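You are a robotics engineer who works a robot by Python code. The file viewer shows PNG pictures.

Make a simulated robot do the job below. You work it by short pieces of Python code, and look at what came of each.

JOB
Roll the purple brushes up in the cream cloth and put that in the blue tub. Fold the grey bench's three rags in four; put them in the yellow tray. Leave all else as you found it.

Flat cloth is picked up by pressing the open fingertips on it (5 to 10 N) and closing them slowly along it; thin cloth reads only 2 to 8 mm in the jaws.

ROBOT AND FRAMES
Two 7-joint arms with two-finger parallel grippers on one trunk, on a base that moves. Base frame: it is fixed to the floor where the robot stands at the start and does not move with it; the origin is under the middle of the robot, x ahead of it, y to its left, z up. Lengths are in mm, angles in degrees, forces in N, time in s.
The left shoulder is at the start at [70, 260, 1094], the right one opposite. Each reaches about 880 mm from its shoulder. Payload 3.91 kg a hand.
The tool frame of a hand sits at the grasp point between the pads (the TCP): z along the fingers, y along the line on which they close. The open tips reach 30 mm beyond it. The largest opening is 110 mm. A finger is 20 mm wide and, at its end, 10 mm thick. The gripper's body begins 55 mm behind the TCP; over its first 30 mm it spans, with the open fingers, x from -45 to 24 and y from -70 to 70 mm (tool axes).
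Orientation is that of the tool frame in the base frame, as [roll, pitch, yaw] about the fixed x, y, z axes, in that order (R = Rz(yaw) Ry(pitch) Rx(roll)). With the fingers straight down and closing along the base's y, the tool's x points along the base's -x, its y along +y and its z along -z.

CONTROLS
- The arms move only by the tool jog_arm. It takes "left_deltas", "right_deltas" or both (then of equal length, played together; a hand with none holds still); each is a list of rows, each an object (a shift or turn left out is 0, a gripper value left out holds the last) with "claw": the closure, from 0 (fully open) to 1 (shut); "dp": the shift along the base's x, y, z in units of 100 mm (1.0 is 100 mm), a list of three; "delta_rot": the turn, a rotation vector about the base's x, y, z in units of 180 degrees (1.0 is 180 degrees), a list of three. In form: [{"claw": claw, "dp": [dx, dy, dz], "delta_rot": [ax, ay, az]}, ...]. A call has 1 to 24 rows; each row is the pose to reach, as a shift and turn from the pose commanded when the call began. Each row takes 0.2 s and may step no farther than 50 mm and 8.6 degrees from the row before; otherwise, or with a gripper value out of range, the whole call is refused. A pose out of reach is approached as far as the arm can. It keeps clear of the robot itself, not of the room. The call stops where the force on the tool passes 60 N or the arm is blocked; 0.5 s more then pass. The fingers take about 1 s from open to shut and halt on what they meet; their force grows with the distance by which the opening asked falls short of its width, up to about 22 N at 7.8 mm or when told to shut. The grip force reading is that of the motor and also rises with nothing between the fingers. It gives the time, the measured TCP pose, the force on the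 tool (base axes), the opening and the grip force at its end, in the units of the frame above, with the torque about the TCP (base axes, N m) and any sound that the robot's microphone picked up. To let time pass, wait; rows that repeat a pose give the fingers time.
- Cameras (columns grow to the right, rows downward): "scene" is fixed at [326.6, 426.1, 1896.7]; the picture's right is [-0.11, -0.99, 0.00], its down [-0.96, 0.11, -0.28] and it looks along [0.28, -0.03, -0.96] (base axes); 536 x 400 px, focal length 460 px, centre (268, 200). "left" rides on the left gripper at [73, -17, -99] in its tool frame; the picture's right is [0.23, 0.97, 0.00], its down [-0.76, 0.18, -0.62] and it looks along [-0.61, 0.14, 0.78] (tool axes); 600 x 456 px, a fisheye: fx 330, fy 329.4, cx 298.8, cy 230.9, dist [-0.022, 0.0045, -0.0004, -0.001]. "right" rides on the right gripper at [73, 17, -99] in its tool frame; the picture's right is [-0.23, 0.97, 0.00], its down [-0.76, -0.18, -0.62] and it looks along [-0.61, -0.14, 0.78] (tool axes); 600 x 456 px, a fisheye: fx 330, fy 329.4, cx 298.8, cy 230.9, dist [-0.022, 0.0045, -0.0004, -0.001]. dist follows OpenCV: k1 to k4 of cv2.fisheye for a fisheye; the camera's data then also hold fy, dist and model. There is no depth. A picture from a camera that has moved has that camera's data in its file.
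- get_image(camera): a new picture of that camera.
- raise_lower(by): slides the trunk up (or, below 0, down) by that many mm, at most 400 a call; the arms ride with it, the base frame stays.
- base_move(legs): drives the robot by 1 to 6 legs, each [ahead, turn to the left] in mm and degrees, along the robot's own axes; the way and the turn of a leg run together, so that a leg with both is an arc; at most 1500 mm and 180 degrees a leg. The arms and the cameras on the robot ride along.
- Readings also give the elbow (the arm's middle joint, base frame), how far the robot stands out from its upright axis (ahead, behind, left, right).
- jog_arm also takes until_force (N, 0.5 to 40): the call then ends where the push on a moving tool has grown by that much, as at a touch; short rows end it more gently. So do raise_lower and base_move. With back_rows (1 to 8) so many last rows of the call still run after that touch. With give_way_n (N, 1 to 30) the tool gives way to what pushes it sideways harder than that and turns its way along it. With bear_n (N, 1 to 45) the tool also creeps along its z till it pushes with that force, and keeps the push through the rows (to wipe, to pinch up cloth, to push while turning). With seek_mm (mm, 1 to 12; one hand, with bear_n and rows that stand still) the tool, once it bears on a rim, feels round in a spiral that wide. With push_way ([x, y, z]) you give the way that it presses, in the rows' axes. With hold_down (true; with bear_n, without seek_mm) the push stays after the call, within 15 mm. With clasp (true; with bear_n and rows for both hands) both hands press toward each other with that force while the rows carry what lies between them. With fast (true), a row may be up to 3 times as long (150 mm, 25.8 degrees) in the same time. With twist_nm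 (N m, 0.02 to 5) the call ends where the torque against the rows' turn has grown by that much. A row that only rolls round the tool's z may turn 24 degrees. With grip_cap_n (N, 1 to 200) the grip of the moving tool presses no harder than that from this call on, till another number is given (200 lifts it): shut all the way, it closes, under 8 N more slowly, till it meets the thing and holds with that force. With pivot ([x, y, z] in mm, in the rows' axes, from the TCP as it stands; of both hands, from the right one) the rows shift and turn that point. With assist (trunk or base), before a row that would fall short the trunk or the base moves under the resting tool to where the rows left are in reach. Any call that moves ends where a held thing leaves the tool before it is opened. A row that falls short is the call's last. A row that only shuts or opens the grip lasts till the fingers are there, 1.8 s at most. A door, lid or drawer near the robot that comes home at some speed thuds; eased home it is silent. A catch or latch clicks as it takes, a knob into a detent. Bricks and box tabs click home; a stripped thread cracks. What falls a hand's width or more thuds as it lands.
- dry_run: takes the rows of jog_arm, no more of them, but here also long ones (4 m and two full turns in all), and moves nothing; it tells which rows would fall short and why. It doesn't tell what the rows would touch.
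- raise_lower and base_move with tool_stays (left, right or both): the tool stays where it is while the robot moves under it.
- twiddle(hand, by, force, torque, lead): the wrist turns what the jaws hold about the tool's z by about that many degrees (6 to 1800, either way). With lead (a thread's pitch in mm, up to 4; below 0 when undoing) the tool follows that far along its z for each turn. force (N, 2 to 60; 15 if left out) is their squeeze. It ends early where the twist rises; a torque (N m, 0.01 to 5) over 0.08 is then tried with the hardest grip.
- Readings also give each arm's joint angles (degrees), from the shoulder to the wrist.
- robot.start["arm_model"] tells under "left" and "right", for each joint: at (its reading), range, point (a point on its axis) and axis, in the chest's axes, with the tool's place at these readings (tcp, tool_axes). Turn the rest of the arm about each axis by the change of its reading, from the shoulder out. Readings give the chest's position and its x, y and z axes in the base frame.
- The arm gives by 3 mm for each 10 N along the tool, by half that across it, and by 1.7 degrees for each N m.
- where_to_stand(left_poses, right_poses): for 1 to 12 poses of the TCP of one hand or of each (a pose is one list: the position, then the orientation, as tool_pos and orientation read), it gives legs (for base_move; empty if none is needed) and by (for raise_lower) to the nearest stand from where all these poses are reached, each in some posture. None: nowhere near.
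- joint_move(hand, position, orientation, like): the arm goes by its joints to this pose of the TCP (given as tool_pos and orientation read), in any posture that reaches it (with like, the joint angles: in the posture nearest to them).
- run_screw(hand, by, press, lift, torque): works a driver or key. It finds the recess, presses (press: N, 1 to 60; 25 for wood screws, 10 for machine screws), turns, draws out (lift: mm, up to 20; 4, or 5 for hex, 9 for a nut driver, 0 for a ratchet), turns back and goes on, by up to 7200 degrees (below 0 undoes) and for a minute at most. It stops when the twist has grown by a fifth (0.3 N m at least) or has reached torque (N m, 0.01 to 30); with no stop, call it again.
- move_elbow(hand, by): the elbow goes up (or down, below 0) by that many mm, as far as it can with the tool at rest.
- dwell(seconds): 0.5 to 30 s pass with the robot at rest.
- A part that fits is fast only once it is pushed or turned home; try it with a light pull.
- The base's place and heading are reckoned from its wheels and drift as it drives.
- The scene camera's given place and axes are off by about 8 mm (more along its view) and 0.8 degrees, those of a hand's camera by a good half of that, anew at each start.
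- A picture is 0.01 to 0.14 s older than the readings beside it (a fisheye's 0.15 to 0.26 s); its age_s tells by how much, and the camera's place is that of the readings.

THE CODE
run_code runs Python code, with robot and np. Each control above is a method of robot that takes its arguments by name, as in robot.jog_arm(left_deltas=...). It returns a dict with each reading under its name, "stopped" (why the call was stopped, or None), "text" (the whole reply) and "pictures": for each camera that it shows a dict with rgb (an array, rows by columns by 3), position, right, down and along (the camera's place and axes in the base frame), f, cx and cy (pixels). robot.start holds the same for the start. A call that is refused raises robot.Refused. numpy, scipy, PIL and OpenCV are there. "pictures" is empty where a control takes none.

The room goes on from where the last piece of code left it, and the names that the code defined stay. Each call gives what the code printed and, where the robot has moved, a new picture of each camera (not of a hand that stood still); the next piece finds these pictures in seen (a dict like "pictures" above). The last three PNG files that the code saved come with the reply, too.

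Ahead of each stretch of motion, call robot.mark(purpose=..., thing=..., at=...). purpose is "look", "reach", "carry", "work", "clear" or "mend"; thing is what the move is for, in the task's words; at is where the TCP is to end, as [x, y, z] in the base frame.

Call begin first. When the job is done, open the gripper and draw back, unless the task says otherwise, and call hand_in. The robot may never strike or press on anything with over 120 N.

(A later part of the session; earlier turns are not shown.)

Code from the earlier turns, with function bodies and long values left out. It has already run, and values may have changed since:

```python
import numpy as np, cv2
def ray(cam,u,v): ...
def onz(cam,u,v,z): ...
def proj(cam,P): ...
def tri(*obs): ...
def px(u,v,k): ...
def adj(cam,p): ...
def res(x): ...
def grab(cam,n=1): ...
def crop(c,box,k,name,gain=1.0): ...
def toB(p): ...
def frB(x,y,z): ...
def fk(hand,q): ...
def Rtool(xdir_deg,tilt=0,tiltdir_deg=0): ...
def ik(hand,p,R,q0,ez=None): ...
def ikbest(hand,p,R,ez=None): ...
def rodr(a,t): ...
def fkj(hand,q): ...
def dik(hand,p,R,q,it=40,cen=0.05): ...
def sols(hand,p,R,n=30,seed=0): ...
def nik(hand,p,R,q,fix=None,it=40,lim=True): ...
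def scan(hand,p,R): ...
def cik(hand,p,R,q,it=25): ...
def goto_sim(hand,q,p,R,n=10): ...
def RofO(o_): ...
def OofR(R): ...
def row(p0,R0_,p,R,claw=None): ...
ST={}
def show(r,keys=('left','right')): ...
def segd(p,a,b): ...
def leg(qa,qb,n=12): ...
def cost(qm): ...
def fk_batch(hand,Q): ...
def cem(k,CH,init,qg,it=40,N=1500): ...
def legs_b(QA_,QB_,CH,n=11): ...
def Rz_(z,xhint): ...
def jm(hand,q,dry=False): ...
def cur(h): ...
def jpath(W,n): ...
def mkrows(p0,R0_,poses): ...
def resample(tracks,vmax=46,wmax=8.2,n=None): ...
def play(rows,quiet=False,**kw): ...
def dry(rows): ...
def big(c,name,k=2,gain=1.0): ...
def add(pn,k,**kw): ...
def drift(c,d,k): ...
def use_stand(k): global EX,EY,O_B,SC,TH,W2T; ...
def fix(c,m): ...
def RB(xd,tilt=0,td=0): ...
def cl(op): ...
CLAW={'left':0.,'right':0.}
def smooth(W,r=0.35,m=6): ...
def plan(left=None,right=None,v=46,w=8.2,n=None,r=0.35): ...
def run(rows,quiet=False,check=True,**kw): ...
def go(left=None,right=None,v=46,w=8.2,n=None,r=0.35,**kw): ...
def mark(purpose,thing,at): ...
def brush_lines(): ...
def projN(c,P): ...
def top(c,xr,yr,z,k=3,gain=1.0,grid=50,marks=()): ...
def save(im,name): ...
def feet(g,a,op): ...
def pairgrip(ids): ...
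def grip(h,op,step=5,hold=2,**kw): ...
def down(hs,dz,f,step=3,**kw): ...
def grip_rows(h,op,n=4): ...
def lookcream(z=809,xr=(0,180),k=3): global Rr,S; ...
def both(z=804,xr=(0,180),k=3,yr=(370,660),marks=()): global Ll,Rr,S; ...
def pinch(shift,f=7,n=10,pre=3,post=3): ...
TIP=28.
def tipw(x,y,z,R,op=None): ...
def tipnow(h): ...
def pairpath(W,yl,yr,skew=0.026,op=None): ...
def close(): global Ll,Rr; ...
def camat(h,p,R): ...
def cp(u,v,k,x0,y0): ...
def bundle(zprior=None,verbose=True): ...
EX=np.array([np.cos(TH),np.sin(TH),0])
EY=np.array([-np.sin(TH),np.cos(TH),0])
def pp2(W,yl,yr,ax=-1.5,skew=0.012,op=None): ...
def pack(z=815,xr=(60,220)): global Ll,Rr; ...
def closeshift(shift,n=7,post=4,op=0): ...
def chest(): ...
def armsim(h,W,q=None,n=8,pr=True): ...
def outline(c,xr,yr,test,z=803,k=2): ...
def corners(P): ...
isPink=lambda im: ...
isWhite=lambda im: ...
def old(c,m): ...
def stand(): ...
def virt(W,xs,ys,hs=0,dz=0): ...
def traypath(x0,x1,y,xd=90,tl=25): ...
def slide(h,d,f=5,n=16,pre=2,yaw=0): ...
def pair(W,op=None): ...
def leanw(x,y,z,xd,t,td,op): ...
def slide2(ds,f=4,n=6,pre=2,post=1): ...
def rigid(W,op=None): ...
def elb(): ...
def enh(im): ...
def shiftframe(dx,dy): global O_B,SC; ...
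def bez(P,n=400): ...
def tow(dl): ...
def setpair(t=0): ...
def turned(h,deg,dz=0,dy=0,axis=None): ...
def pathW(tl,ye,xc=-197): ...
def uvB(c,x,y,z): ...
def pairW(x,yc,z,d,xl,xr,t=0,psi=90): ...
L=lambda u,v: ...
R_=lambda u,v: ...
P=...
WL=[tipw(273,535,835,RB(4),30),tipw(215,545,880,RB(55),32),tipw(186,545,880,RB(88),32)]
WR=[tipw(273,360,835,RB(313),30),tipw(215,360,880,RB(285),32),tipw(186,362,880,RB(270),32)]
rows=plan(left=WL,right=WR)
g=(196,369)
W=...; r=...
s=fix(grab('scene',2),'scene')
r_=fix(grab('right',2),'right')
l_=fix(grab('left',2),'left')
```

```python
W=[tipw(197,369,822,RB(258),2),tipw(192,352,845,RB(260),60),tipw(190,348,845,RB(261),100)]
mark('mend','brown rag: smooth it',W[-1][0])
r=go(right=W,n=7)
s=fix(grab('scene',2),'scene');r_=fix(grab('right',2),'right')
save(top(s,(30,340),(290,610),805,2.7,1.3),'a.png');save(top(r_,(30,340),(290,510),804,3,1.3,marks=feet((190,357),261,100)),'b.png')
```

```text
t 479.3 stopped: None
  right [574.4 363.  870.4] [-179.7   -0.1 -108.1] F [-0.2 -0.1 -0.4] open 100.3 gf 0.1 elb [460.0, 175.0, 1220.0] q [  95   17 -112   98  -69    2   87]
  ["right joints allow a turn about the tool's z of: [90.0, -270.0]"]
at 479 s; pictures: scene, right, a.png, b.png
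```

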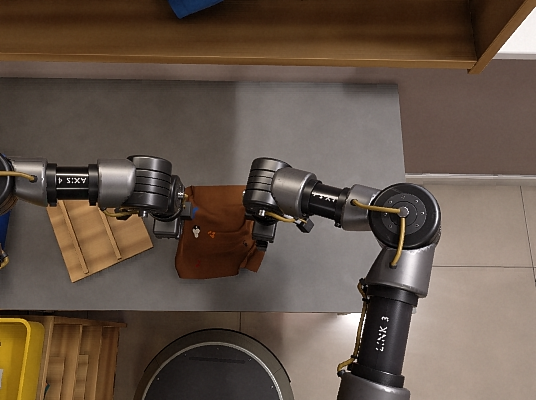

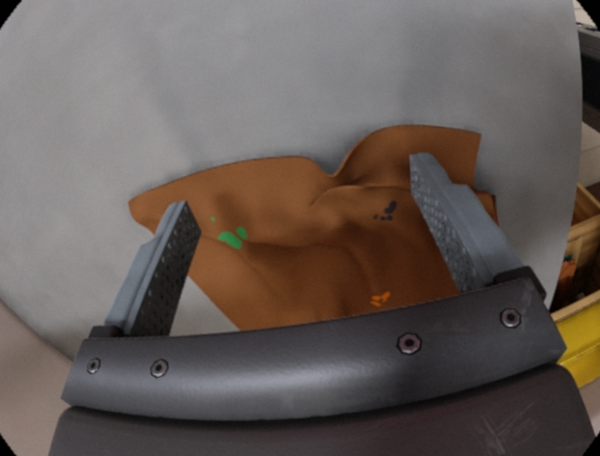

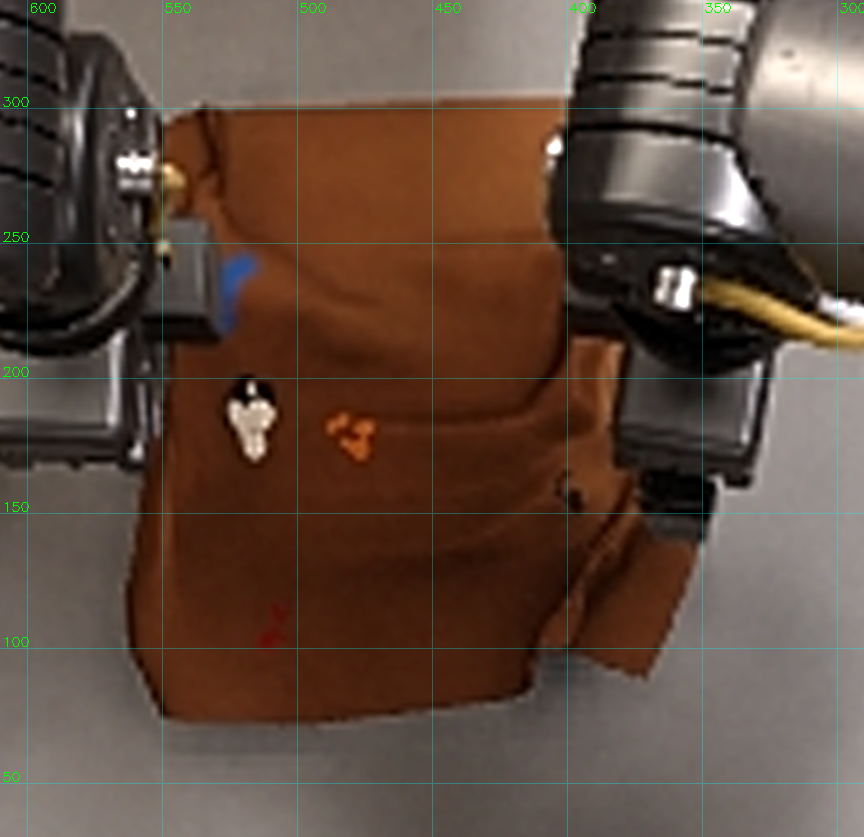

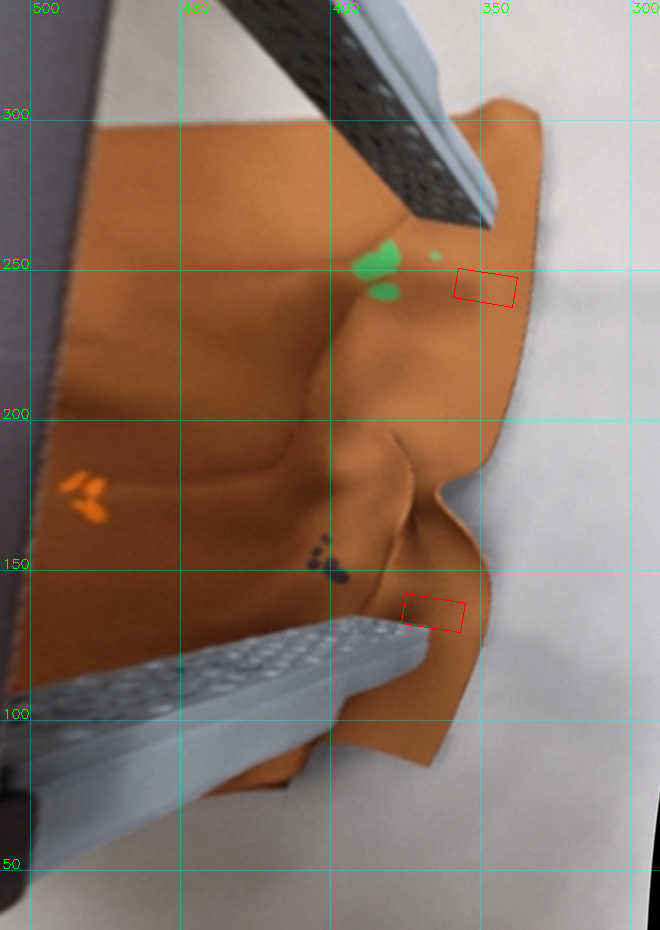

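```python
g=(174,358)
W=[tipw(176,357,828,RB(263),86),tipw(*g,807,RB(263),85)]
mark('mend','brown rag: smooth it',tipw(160,275,803,RB(268))[0])
r=go(right=W,n=5)
n=14;rows=[{'dp':[0,0,-0.005]}]*3
for i in range(1,n+1):
    a=min(1,i/6);t=i/n;t=0.6*t*t*(3-2*t)+0.4*t
    D=EX*(-12*a-2*t)+EY*(-82*t)+[0,0,-0.5]
    rows.append({'claw':float(cl(85+25*a)),'dp':[float(v) for v in D/100],'delta_rot':[0,0,float(5*t/180)]})
r=robot.jog_arm(right_deltas=rows,bear_n=7);CLAW['right']=0.0;show(r,['right']);print(tipnow('right'))
s=fix(grab('scene',2),'scene');r_=fix(grab('right',2),'right');l_=fix(grab('left',2),'left')
save(top(s,(30,340),(250,570),805,2.7,1.3),'a.png');save(top(r_,(30,340),(220,470),804,3,1.3),'b.png');save(top(l_,(30,340),(350,610),804,3,1.4),'c.png')
```

```text
t 480.7 stopped: None
  right [559.8 375.8 835.3] [ 179.8   -0.2 -106.3] F [-0.3  0.  -0.4] open 85.9 gf 0.1 elb [464.0, 183.0, 1193.0] q [  91   15 -113   98  -68   -2   86]
  ["right joints allow a turn about the tool's z of: [90.0, -270.0]"]
t 484.7 stopped: None
  right [533.4 299.1 831.5] [ 179.9    0.5 -101. ] F [1.2 4.7 6.5] open 109.9 gf 0.1 elb [424.0, 112.9, 1193.0] q [  92   28 -115  105  -66   -4   75]
  ["right joints allow a turn about the tool's z of: [100.0, -250.0]"]
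[160.3 278.5 803.5]
at 485 s; pictures: scene, right, a.png, b.png, c.png
```

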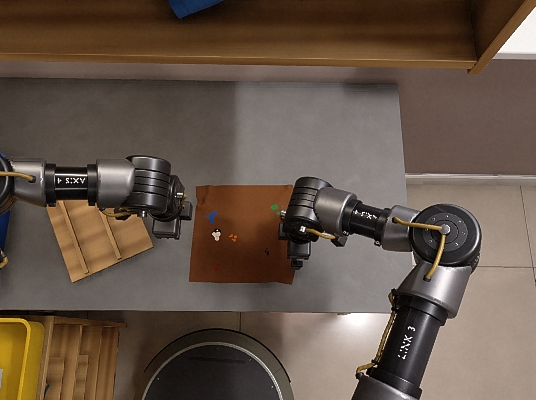

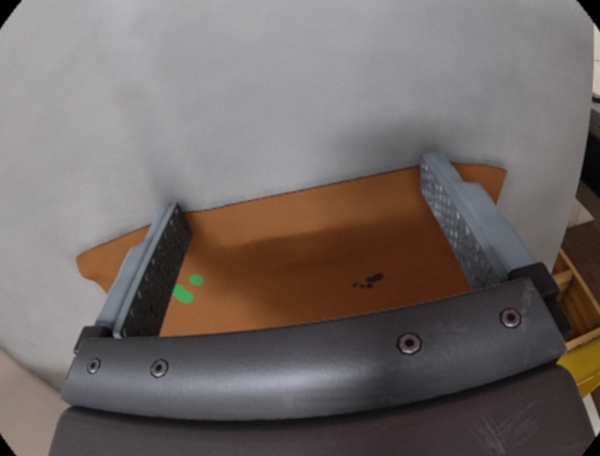

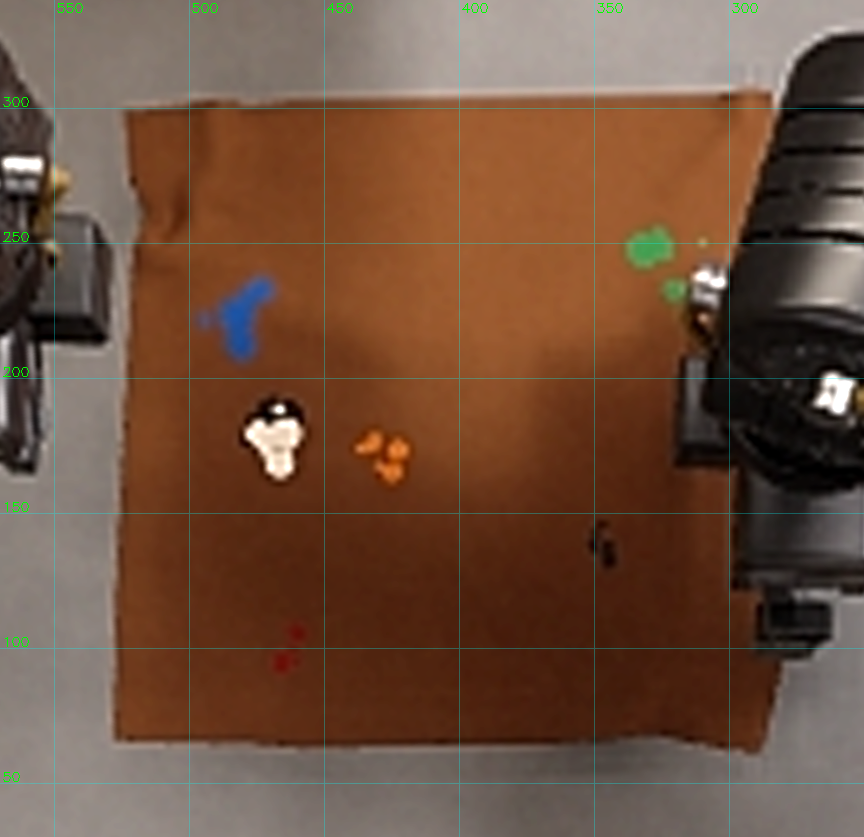

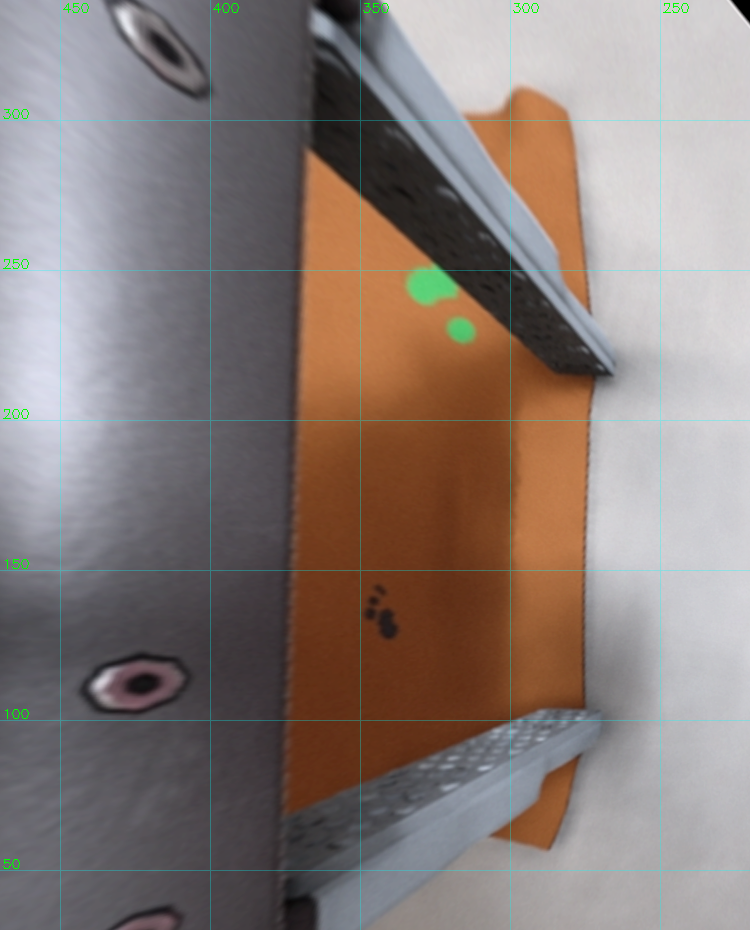

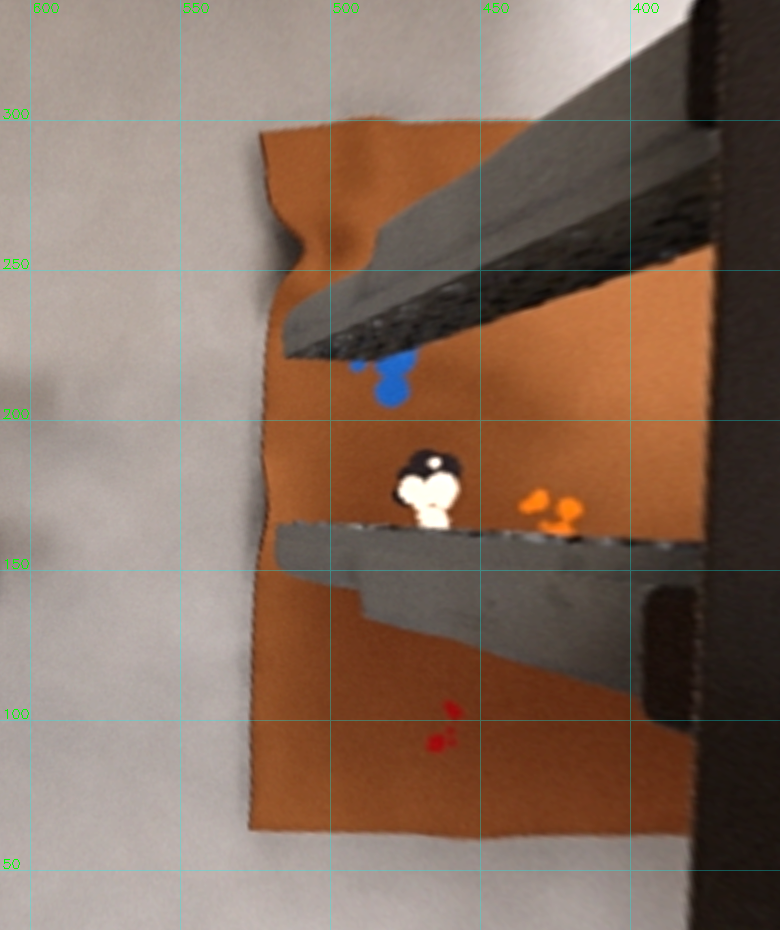

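```python
WL=[tipw(187,520,850,RB(90),33),tipw(188.5,498,828,RB(90),33),tipw(188.5,496,822,RB(90),33),tipw(188.5,496,806,RB(90),33)]
WR=[tipw(160,279,822,RB(268),106),tipw(180,295,828,RB(270),55),tipw(188.5,303,822,RB(270),33),tipw(188.5,303,806,RB(270),33)]
rows=plan(left=WL,right=WR,n=11);print(dry(rows))
mark('reach','brown rag side edges',WR[-1][0])
r=run(rows)
r=pinch({'left':[0,0,0],'right':[0,0,0]},f=7,n=10)
print(tipnow('left'),tipnow('right'))
s=fix(grab('scene',1),'scene');r_=fix(grab('right',1),'right');l_=fix(grab('left',1),'left')
save(top(s,(30,340),(250,570),805,2.7,1.3),'a.png')
```

```text
every row is in reach
t 487.6 stopped: None
  left [596.1 508.9 833.3] [-180.     0.    80.6] F [-0.3  0.2 -0.4] open 32.9 gf 0.0 elb [588.0, 724.0, 1194.0] q [  91   -1 -114   85  -66    4   90]
  right [564.6 316.4 831.5] [180.   -0.6 -99.2] F [-0.7 -0.3  3.8] open 33.1 gf 1.6 elb [444.0, 142.0, 1192.0] q [  91   22 -114   97  -67   -2   72]
  ["left joints allow a turn about the tool's z of: [280.0, -90.0]", "right joints allow a turn about the tool's z of: [100.0, -250.0]"]
t 493.1 stopped: None
  left [595.4 508.5 831.1] [179.9  -0.1  80.9] F [-2.  -0.5  8. ] open 1.9 gf 22.1 elb [587.0, 723.0, 1191.0] q [  91   -2 -114   84  -66    3   90]
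  right [564.3 317.4 831.4] [180.   -0.6 -99. ] F [0.3 1.  5.5] open 7.7 gf 12.3 elb [444.0, 143.0, 1191.0] q [  91   22 -114   97  -67   -2   71]
  ["left joints allow a turn about the tool's z of: [280.0, -90.0]", "right joints allow a turn about the tool's z of: [100.0, -250.0]"]
[188.7 494.8 803.1] [187.9 300.9 803.4]
at 493 s; pictures: scene, right, left, a.png
```

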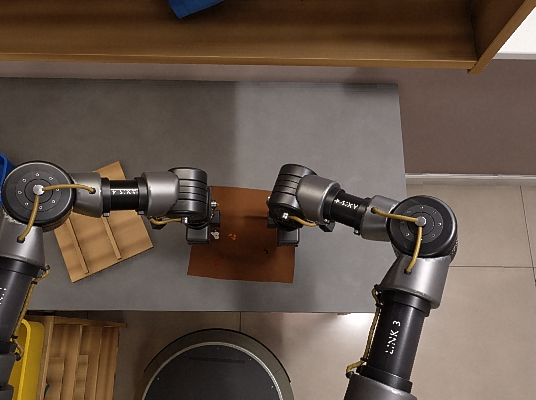

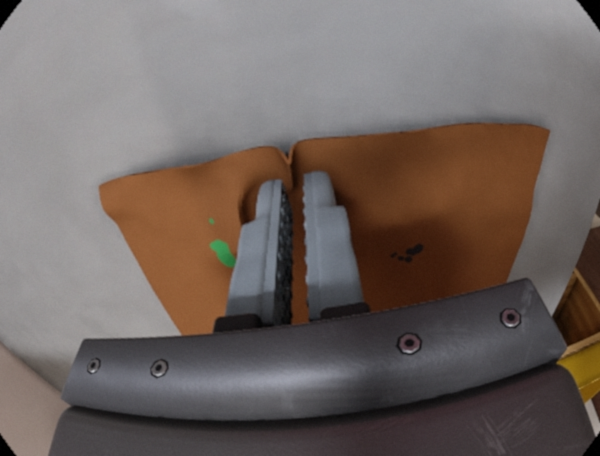

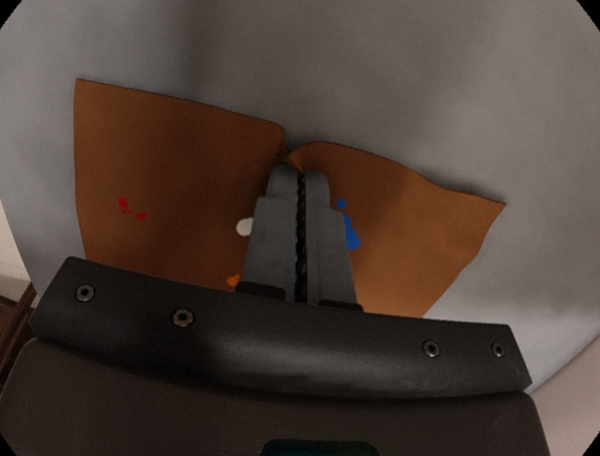

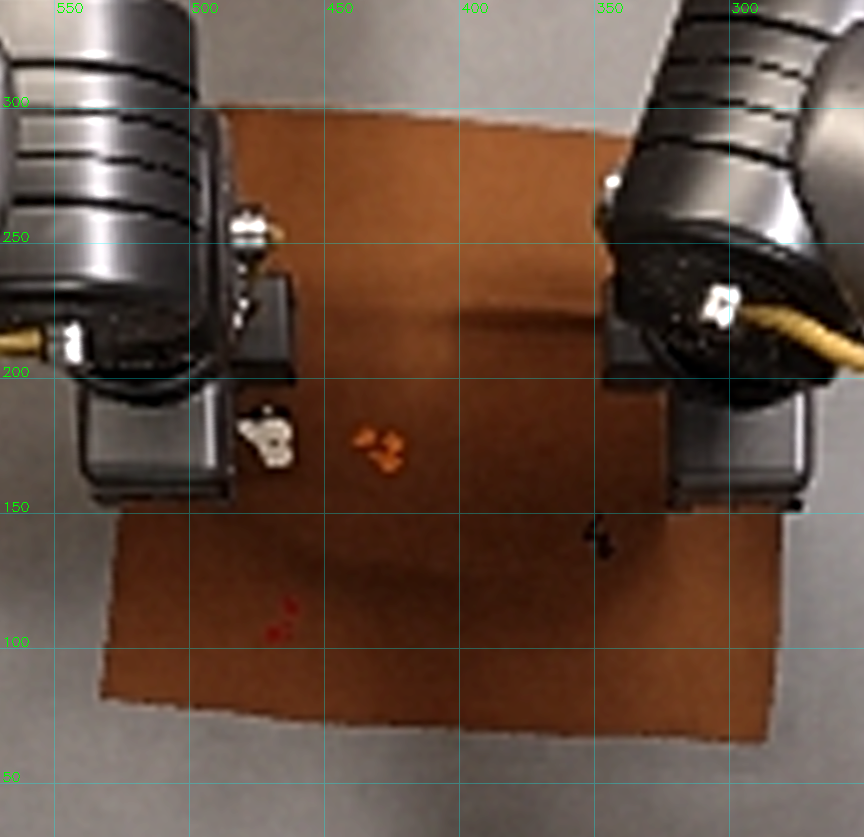

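```python
r_=fix(grab('right',3),'right');l_=fix(grab('left',3),'left')
crop(r_,(200,110,400,260),5,'c.png',1.3)
save(np.hstack([top(l_,(50,320),(440,560),804,3.4,1.6,grid=20),top(r_,(50,320),(240,360),804,3.4,1.3,grid=20)]),'b.png')
print(robot.dwell.__doc__ if False else '', ST['right_wrist_torque'] if 'right_wrist_torque' in ST else [k for k in ST])
print(ST.get('left_wrist_torque'))
```

```text
[0.05, -0.04, 0.0]
[-0.08, 0.05, 0.03]
at 493 s; pictures: c.png, b.png
```

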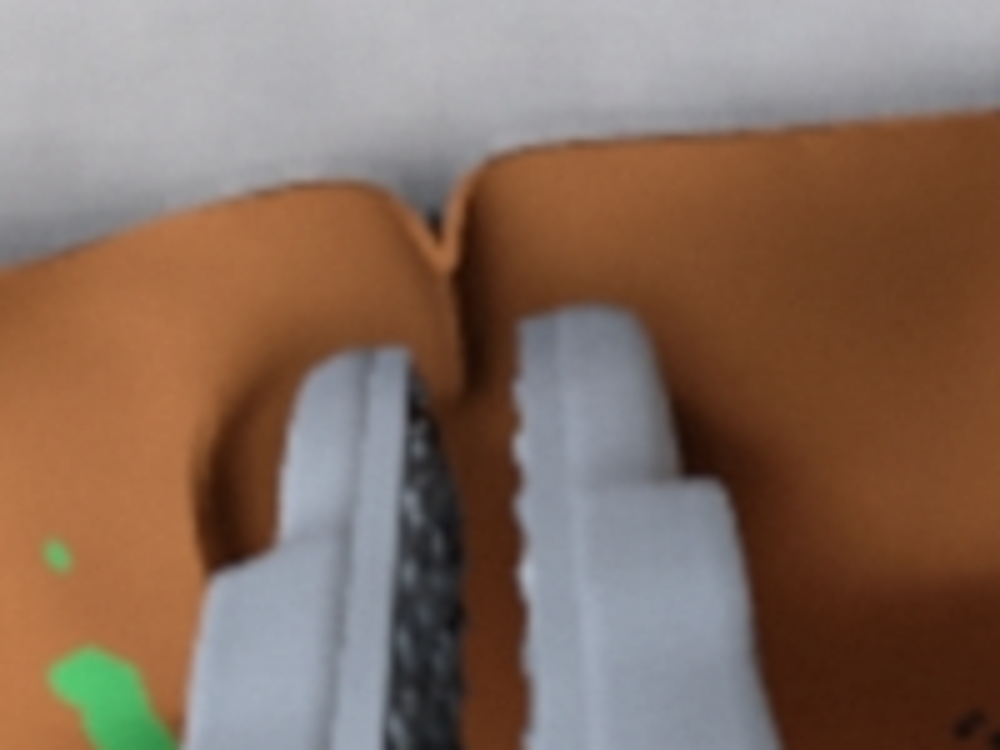

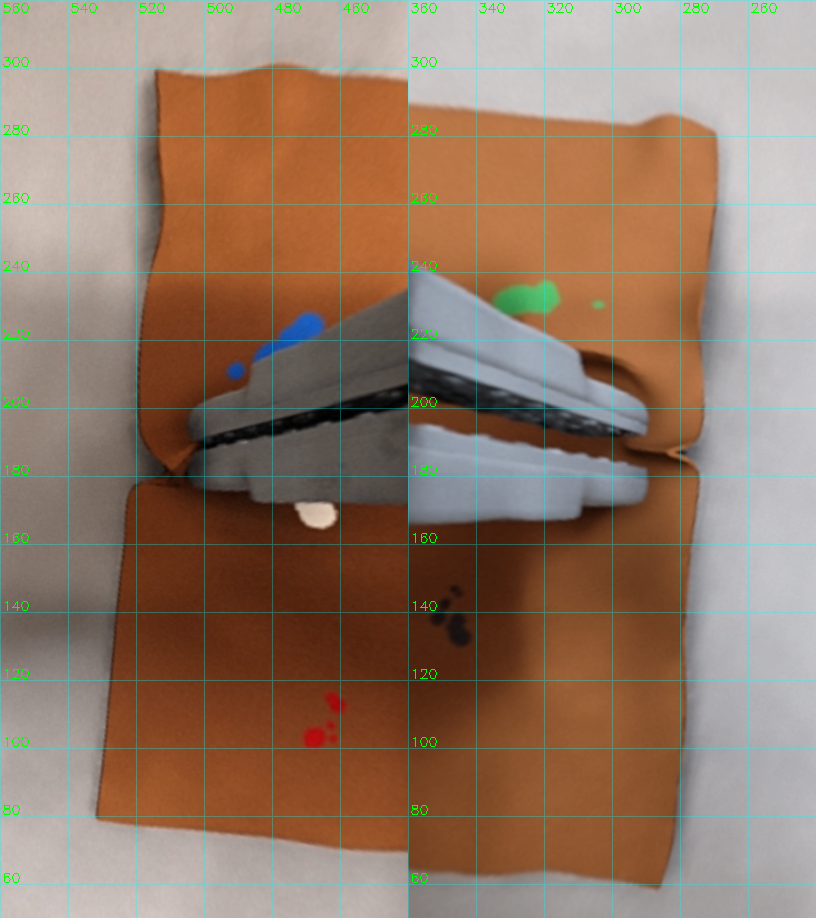

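```python
mark('mend','brown rag right edge',cur('right')[0])
rows=[{'claw':float(cl(7.7+(34-7.7)*(i+1)/5)),'dp':[float(v) for v in (EX*4*(i+1)/5+[0,0,-0.5])/100]} for i in range(5)]
r=robot.jog_arm(right_deltas=rows,bear_n=6);CLAW['right']=cl(34);show(r,['right']);print(tipnow('right'))
r_=fix(grab('right',3),'right');l_=fix(grab('left',3),'left')
crop(r_,(60,70,580,340),2,'c.png',1.3)
save(np.hstack([top(l_,(50,320),(440,560),804,3.4,1.6,grid=20),top(r_,(50,320),(240,360),804,3.4,1.3,grid=20)]),'b.png')
```

```text
t 495.3 stopped: None
  right [567.  316.8 831.5] [179.9  -0.5 -99.2] F [-2.2  0.5  4.4] open 33.1 gf 0.1 elb [445.0, 144.0, 1191.0] q [  91   22 -114   96  -67   -2   71]
  ["right joints allow a turn about the tool's z of: [100.0, -250.0]"]
[190.6 300.8 803.5]
at 495 s; pictures: scene, right, c.png, b.png
```

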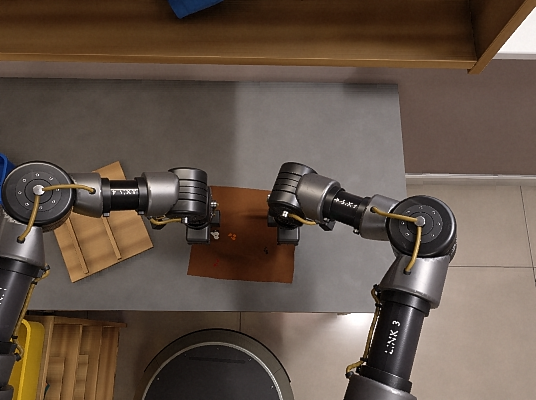

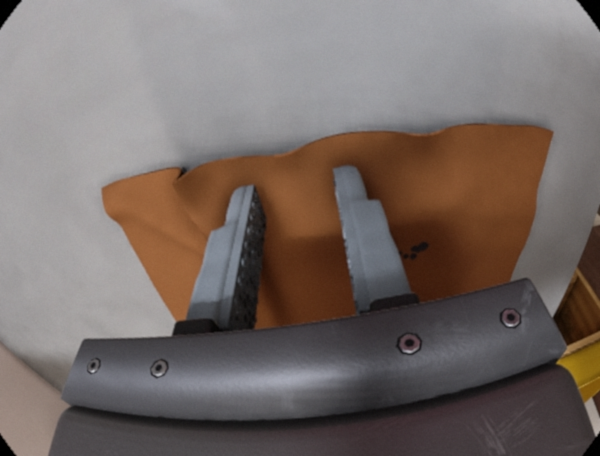

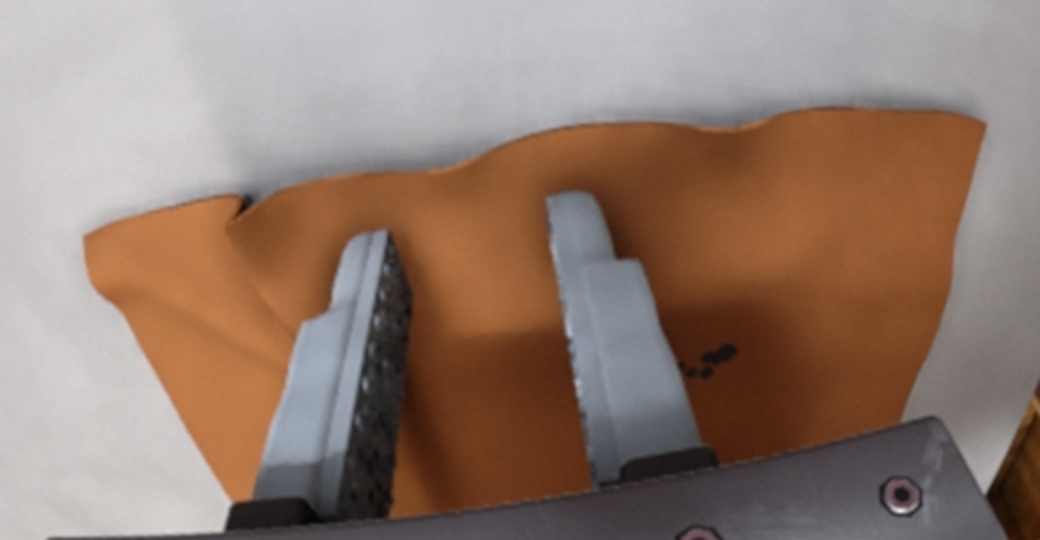

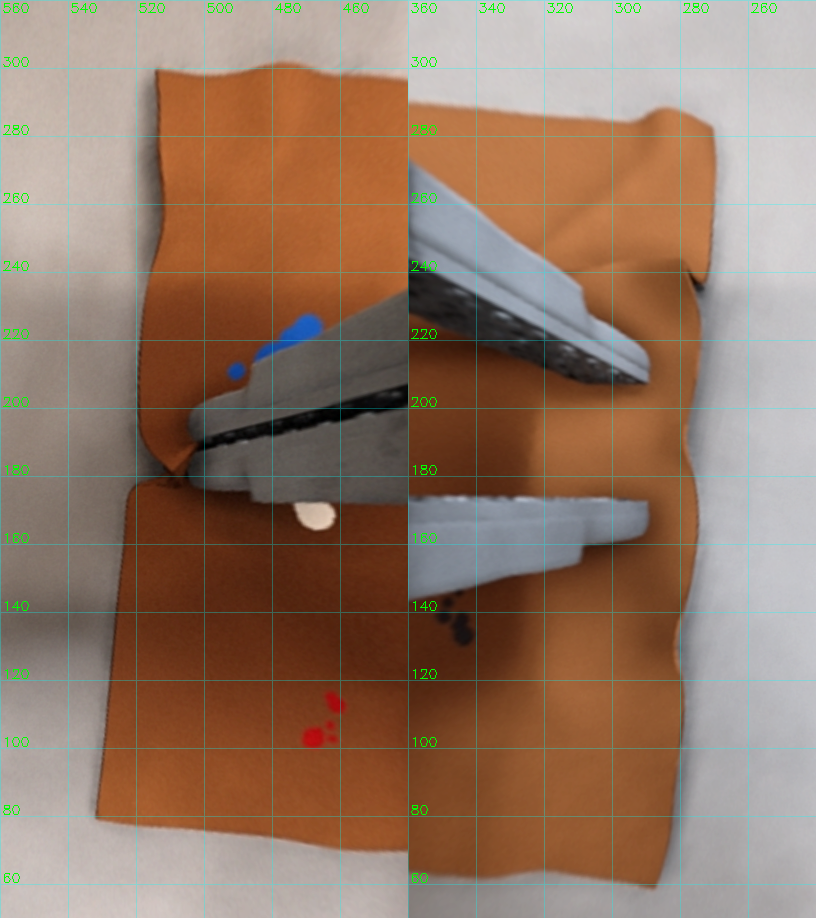

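```python
W=[tipw(190.6,301,811,RB(270),34),tipw(184,302,811,RB(270,0.2,0),46),tipw(183.5,302,805.5,RB(270,0.2,0),46)]
r=go(right=W,n=4,r=0.2)
r=robot.jog_arm(right_deltas=[{'dp':[0,0,-0.005]}]*4,bear_n=9);show(r,['right'])
def cop(h):
    F=np.array(ST[h+'_wrist_force']);T=np.array(ST[h+'_wrist_torque']);p,R=cur(h);T2=T-np.cross(R[:,2]*TIP/1000,F)
    d=np.array([-T2[1],T2[0],0])/F[2]*1000;return np.array([d@EX,d@EY]).round(1),F,T
print(cop('right'),tipnow('right'))
```

```text
t 496.4 stopped: None
  right [560.7 317.7 831.8] [179.9   0.1 -99.2] F [-0.6 -0.8  2.3] open 45.8 gf 0.0 elb [442.0, 139.0, 1190.0] q [  91   23 -113   98  -67   -2   72]
  ["right joints allow a turn about the tool's z of: [100.0, -250.0]"]
t 497.4 stopped: None
  right [560.7 317.8 831.5] [180.   -0.2 -99.2] F [-2.9 -0.9  9.5] open 45.8 gf 0.0 elb [442.0, 140.0, 1190.0] q [  91   23 -113   98  -67   -2   72]
  ["right joints allow a turn about the tool's z of: [100.0, -250.0]"]
(array([-0.2, -4.7]), array([-2.9, -0.9,  9.5]), array([-0.1,  0.1, -0. ])) [184.3 300.9 803.5]
at 497 s; pictures: scene, right
```

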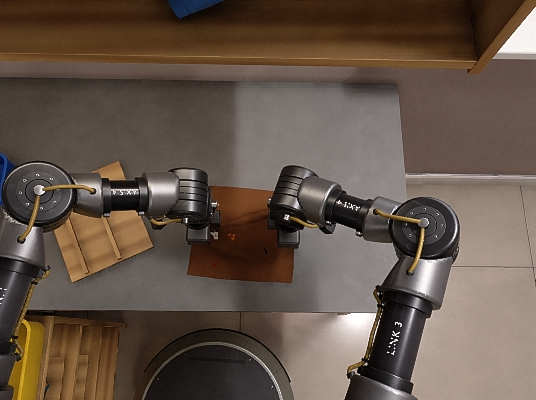

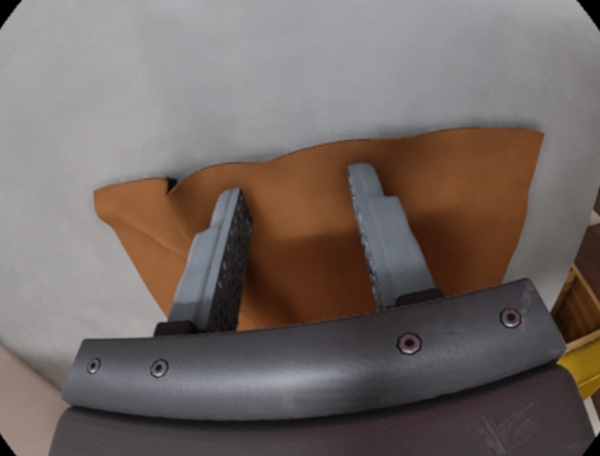

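```python
def pinch2(hs,f=9,step=3.6,pre=1,last=8,shift={}):
    a={};n=max(int(np.ceil((110*(1-CLAW[h])-last)/step)) for h in hs)
    for h in hs:
        o0=110*(1-CLAW[h]);d=np.array(shift.get(h,[0,0,0]),float)
        ops=[o0]*pre+[o0+(last-o0)*(i+1)/n for i in range(n)]+[0,0,0]
        a[h+'_deltas']=[{'claw':float(cl(o)),'dp':[float(v) for v in (d*(o0-o)/o0+[0,0,-0.5])/100]} for o in ops]
    r=robot.jog_arm(**a,bear_n=f)
    for h in hs:CLAW[h]=1.0
    show(r,hs);return r
mark('reach','brown rag right edge',cur('right')[0])
r=pinch2(['right'],f=9)
print(tipnow('right'))
r_=fix(grab('right',3),'right');l_=fix(grab('left',3),'left')
crop(r_,(200,110,400,260),5,'c.png',1.3)
save(np.hstack([top(l_,(50,320),(440,560),804,3.4,1.6,grid=20),top(r_,(50,320),(240,360),804,3.4,1.3,grid=20)]),'b.png')
```

```text
t 506.8 stopped: None
  right [561.1 318.7 831.5] [-179.9    0.   -99.1] F [-2.1  0.7  8.3] open 8.6 gf 2.6 elb [442.0, 139.0, 1189.0] q [  91   23 -113   98  -67   -3   72]
  ["right joints allow a turn about the tool's z of: [100.0, -250.0]"]
[184.6 302.  803.5]
at 507 s; pictures: scene, right, c.png, b.png
```

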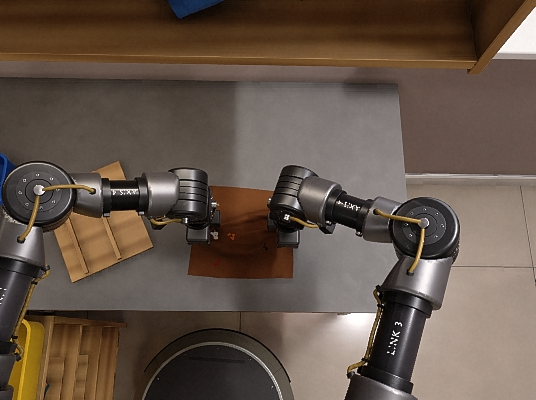

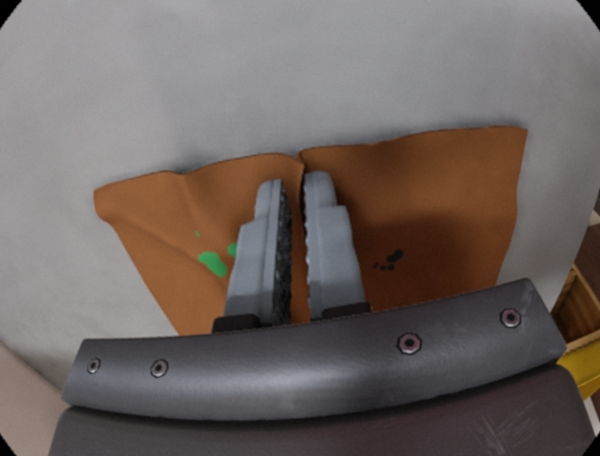

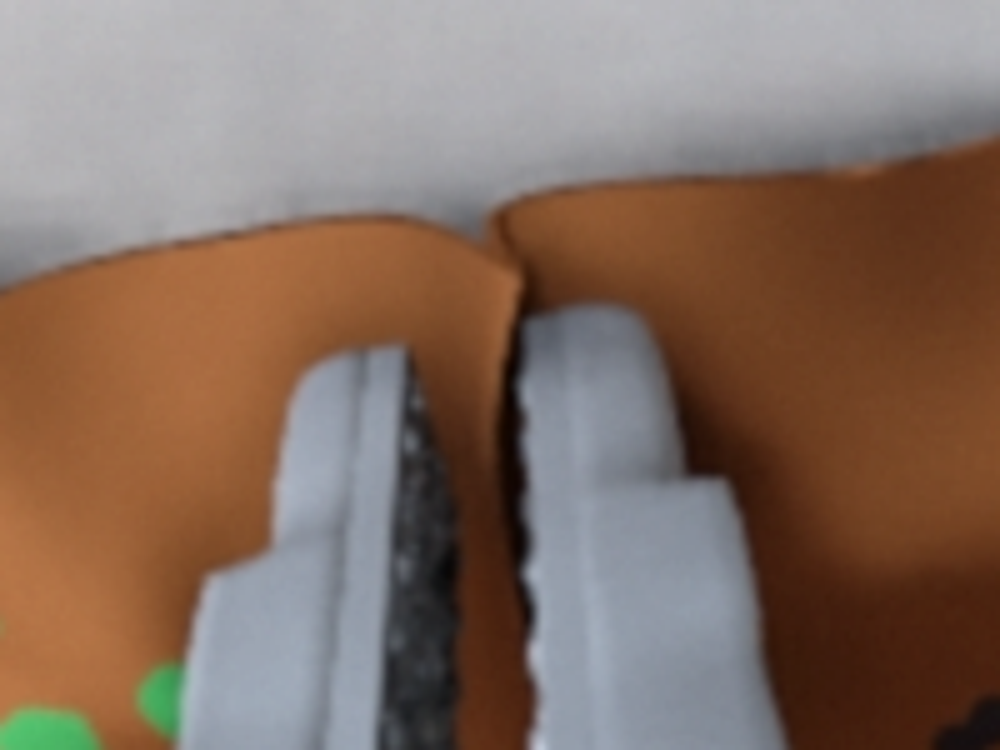

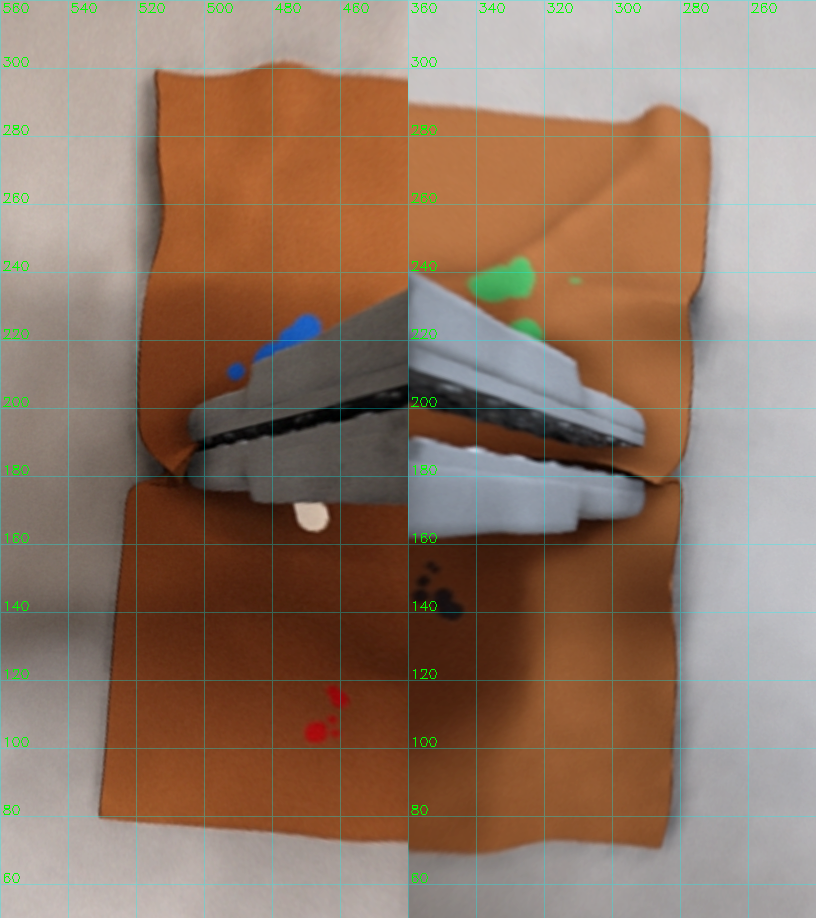

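```python
r=robot.jog_arm(right_deltas=[{'claw':float(cl(8.5))},{'claw':1.0},{'claw':1.0},{'claw':1.0}]);show(r,['right','left'])
r_=fix(grab('right',2),'right')
crop(r_,(200,110,400,260),5,'c.png',1.3)
save(top(r_,(50,320),(240,360),804,3.4,1.3,grid=20),'b.png')
```

```text
t 513.9 stopped: None
  right [561.5 318.7 831.8] [-179.8    0.   -99.2] F [ 0.1 -0.1  1.1] open 2.6 gf 10.1 elb [442.0, 139.0, 1189.0] q [  91   23 -113   98  -68   -3   72]
  left [595.3 508.4 831.1] [179.9  -0.3  80.9] F [-0.4  1.4  8.8] open 1.7 gf 21.7 elb [587.0, 723.0, 1191.0] q [  91   -2 -114   84  -66    3   90]
  ["right joints allow a turn about the tool's z of: [100.0, -250.0]"]
at 514 s; pictures: scene, right, c.png, b.png
```

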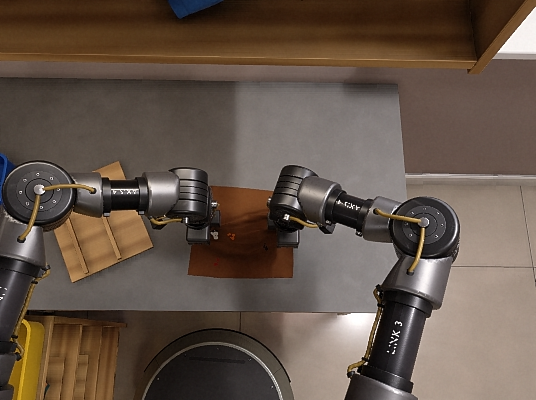

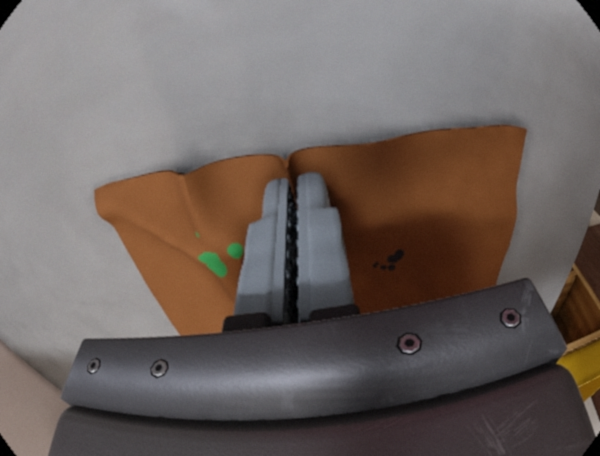

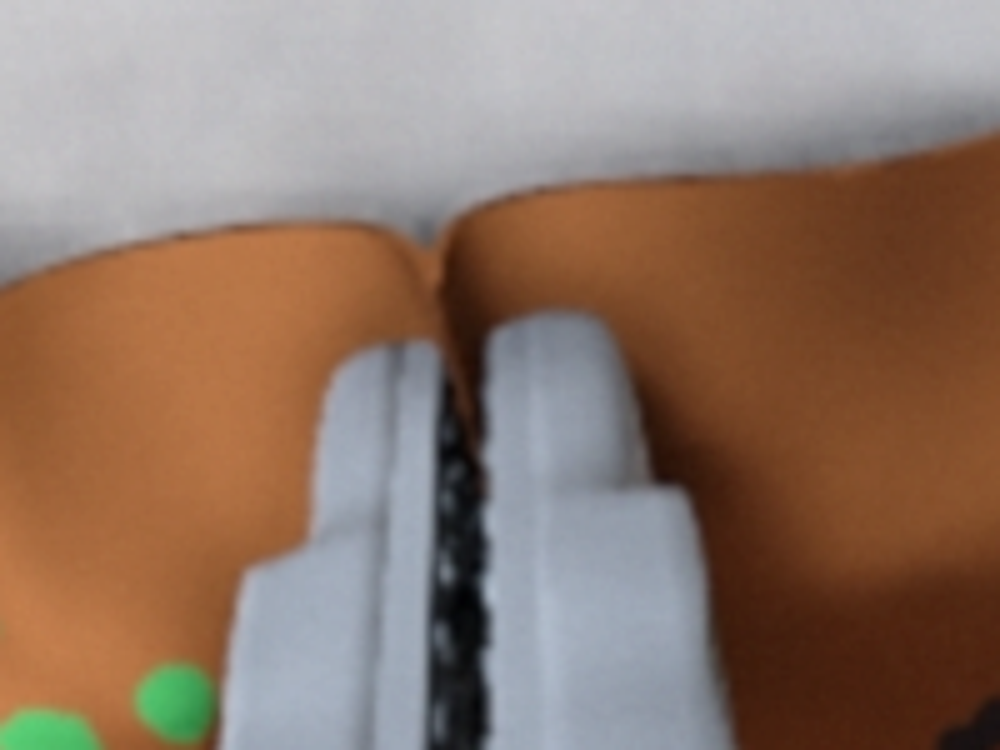

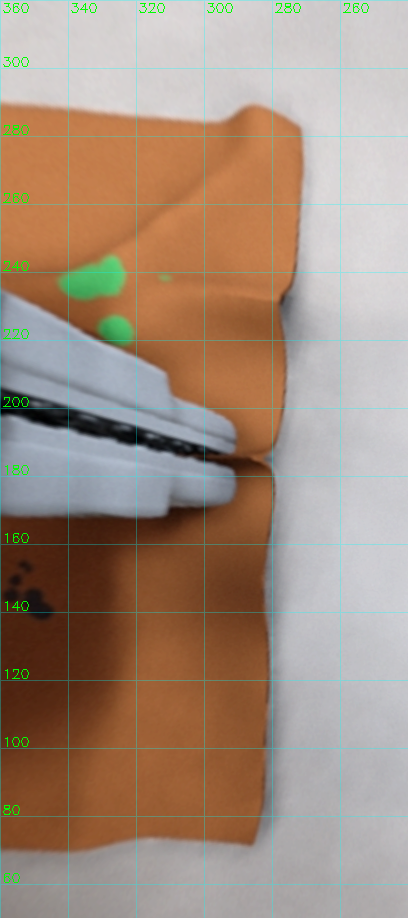

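```python
c,psi=setpair();print(c,psi)
W=rigid([(c[0],c[1],835,psi,0),(190,425,915,90,0),(240,448,938,90,0),(292,455,935,90,0)])
mark('work','brown rag: first fold',W['right'][-1][0])
r=go(**W,v=32)
s=fix(grab('scene',1),'scene');r_=fix(grab('right',1),'right');l_=fix(grab('left',1),'left')
crop(r_,(120,30,480,330),2.6,'b.png',1.2);crop(l_,(120,30,480,330),2.6,'c.png',1.3)
```

```text
[186.8 398.4 803.5] 88.9569776470177
t 516.4 stopped: None
  left [707.9 548.8 957.8] [-179.8   -0.1   81.6] F [ 0.1  0.3 -0.5] open 1.7 gf 22.5 elb [585.0, 749.0, 1283.0] q [ 105    2 -118   70  -69   24   73]
  right [676.6 357.7 957.6] [-179.6    0.1  -98.3] F [-0.2 -0.1 -0.3] open 2.6 gf 9.8 elb [473.0, 238.0, 1283.0] q [ 106    7 -118   72  -69   22   62]
  ["left joints allow a turn about the tool's z of: [260.0, -100.0]", "right joints allow a turn about the tool's z of: [120.0, -250.0]"]
at 517 s; pictures: scene, right, left, b.png, c.png
```

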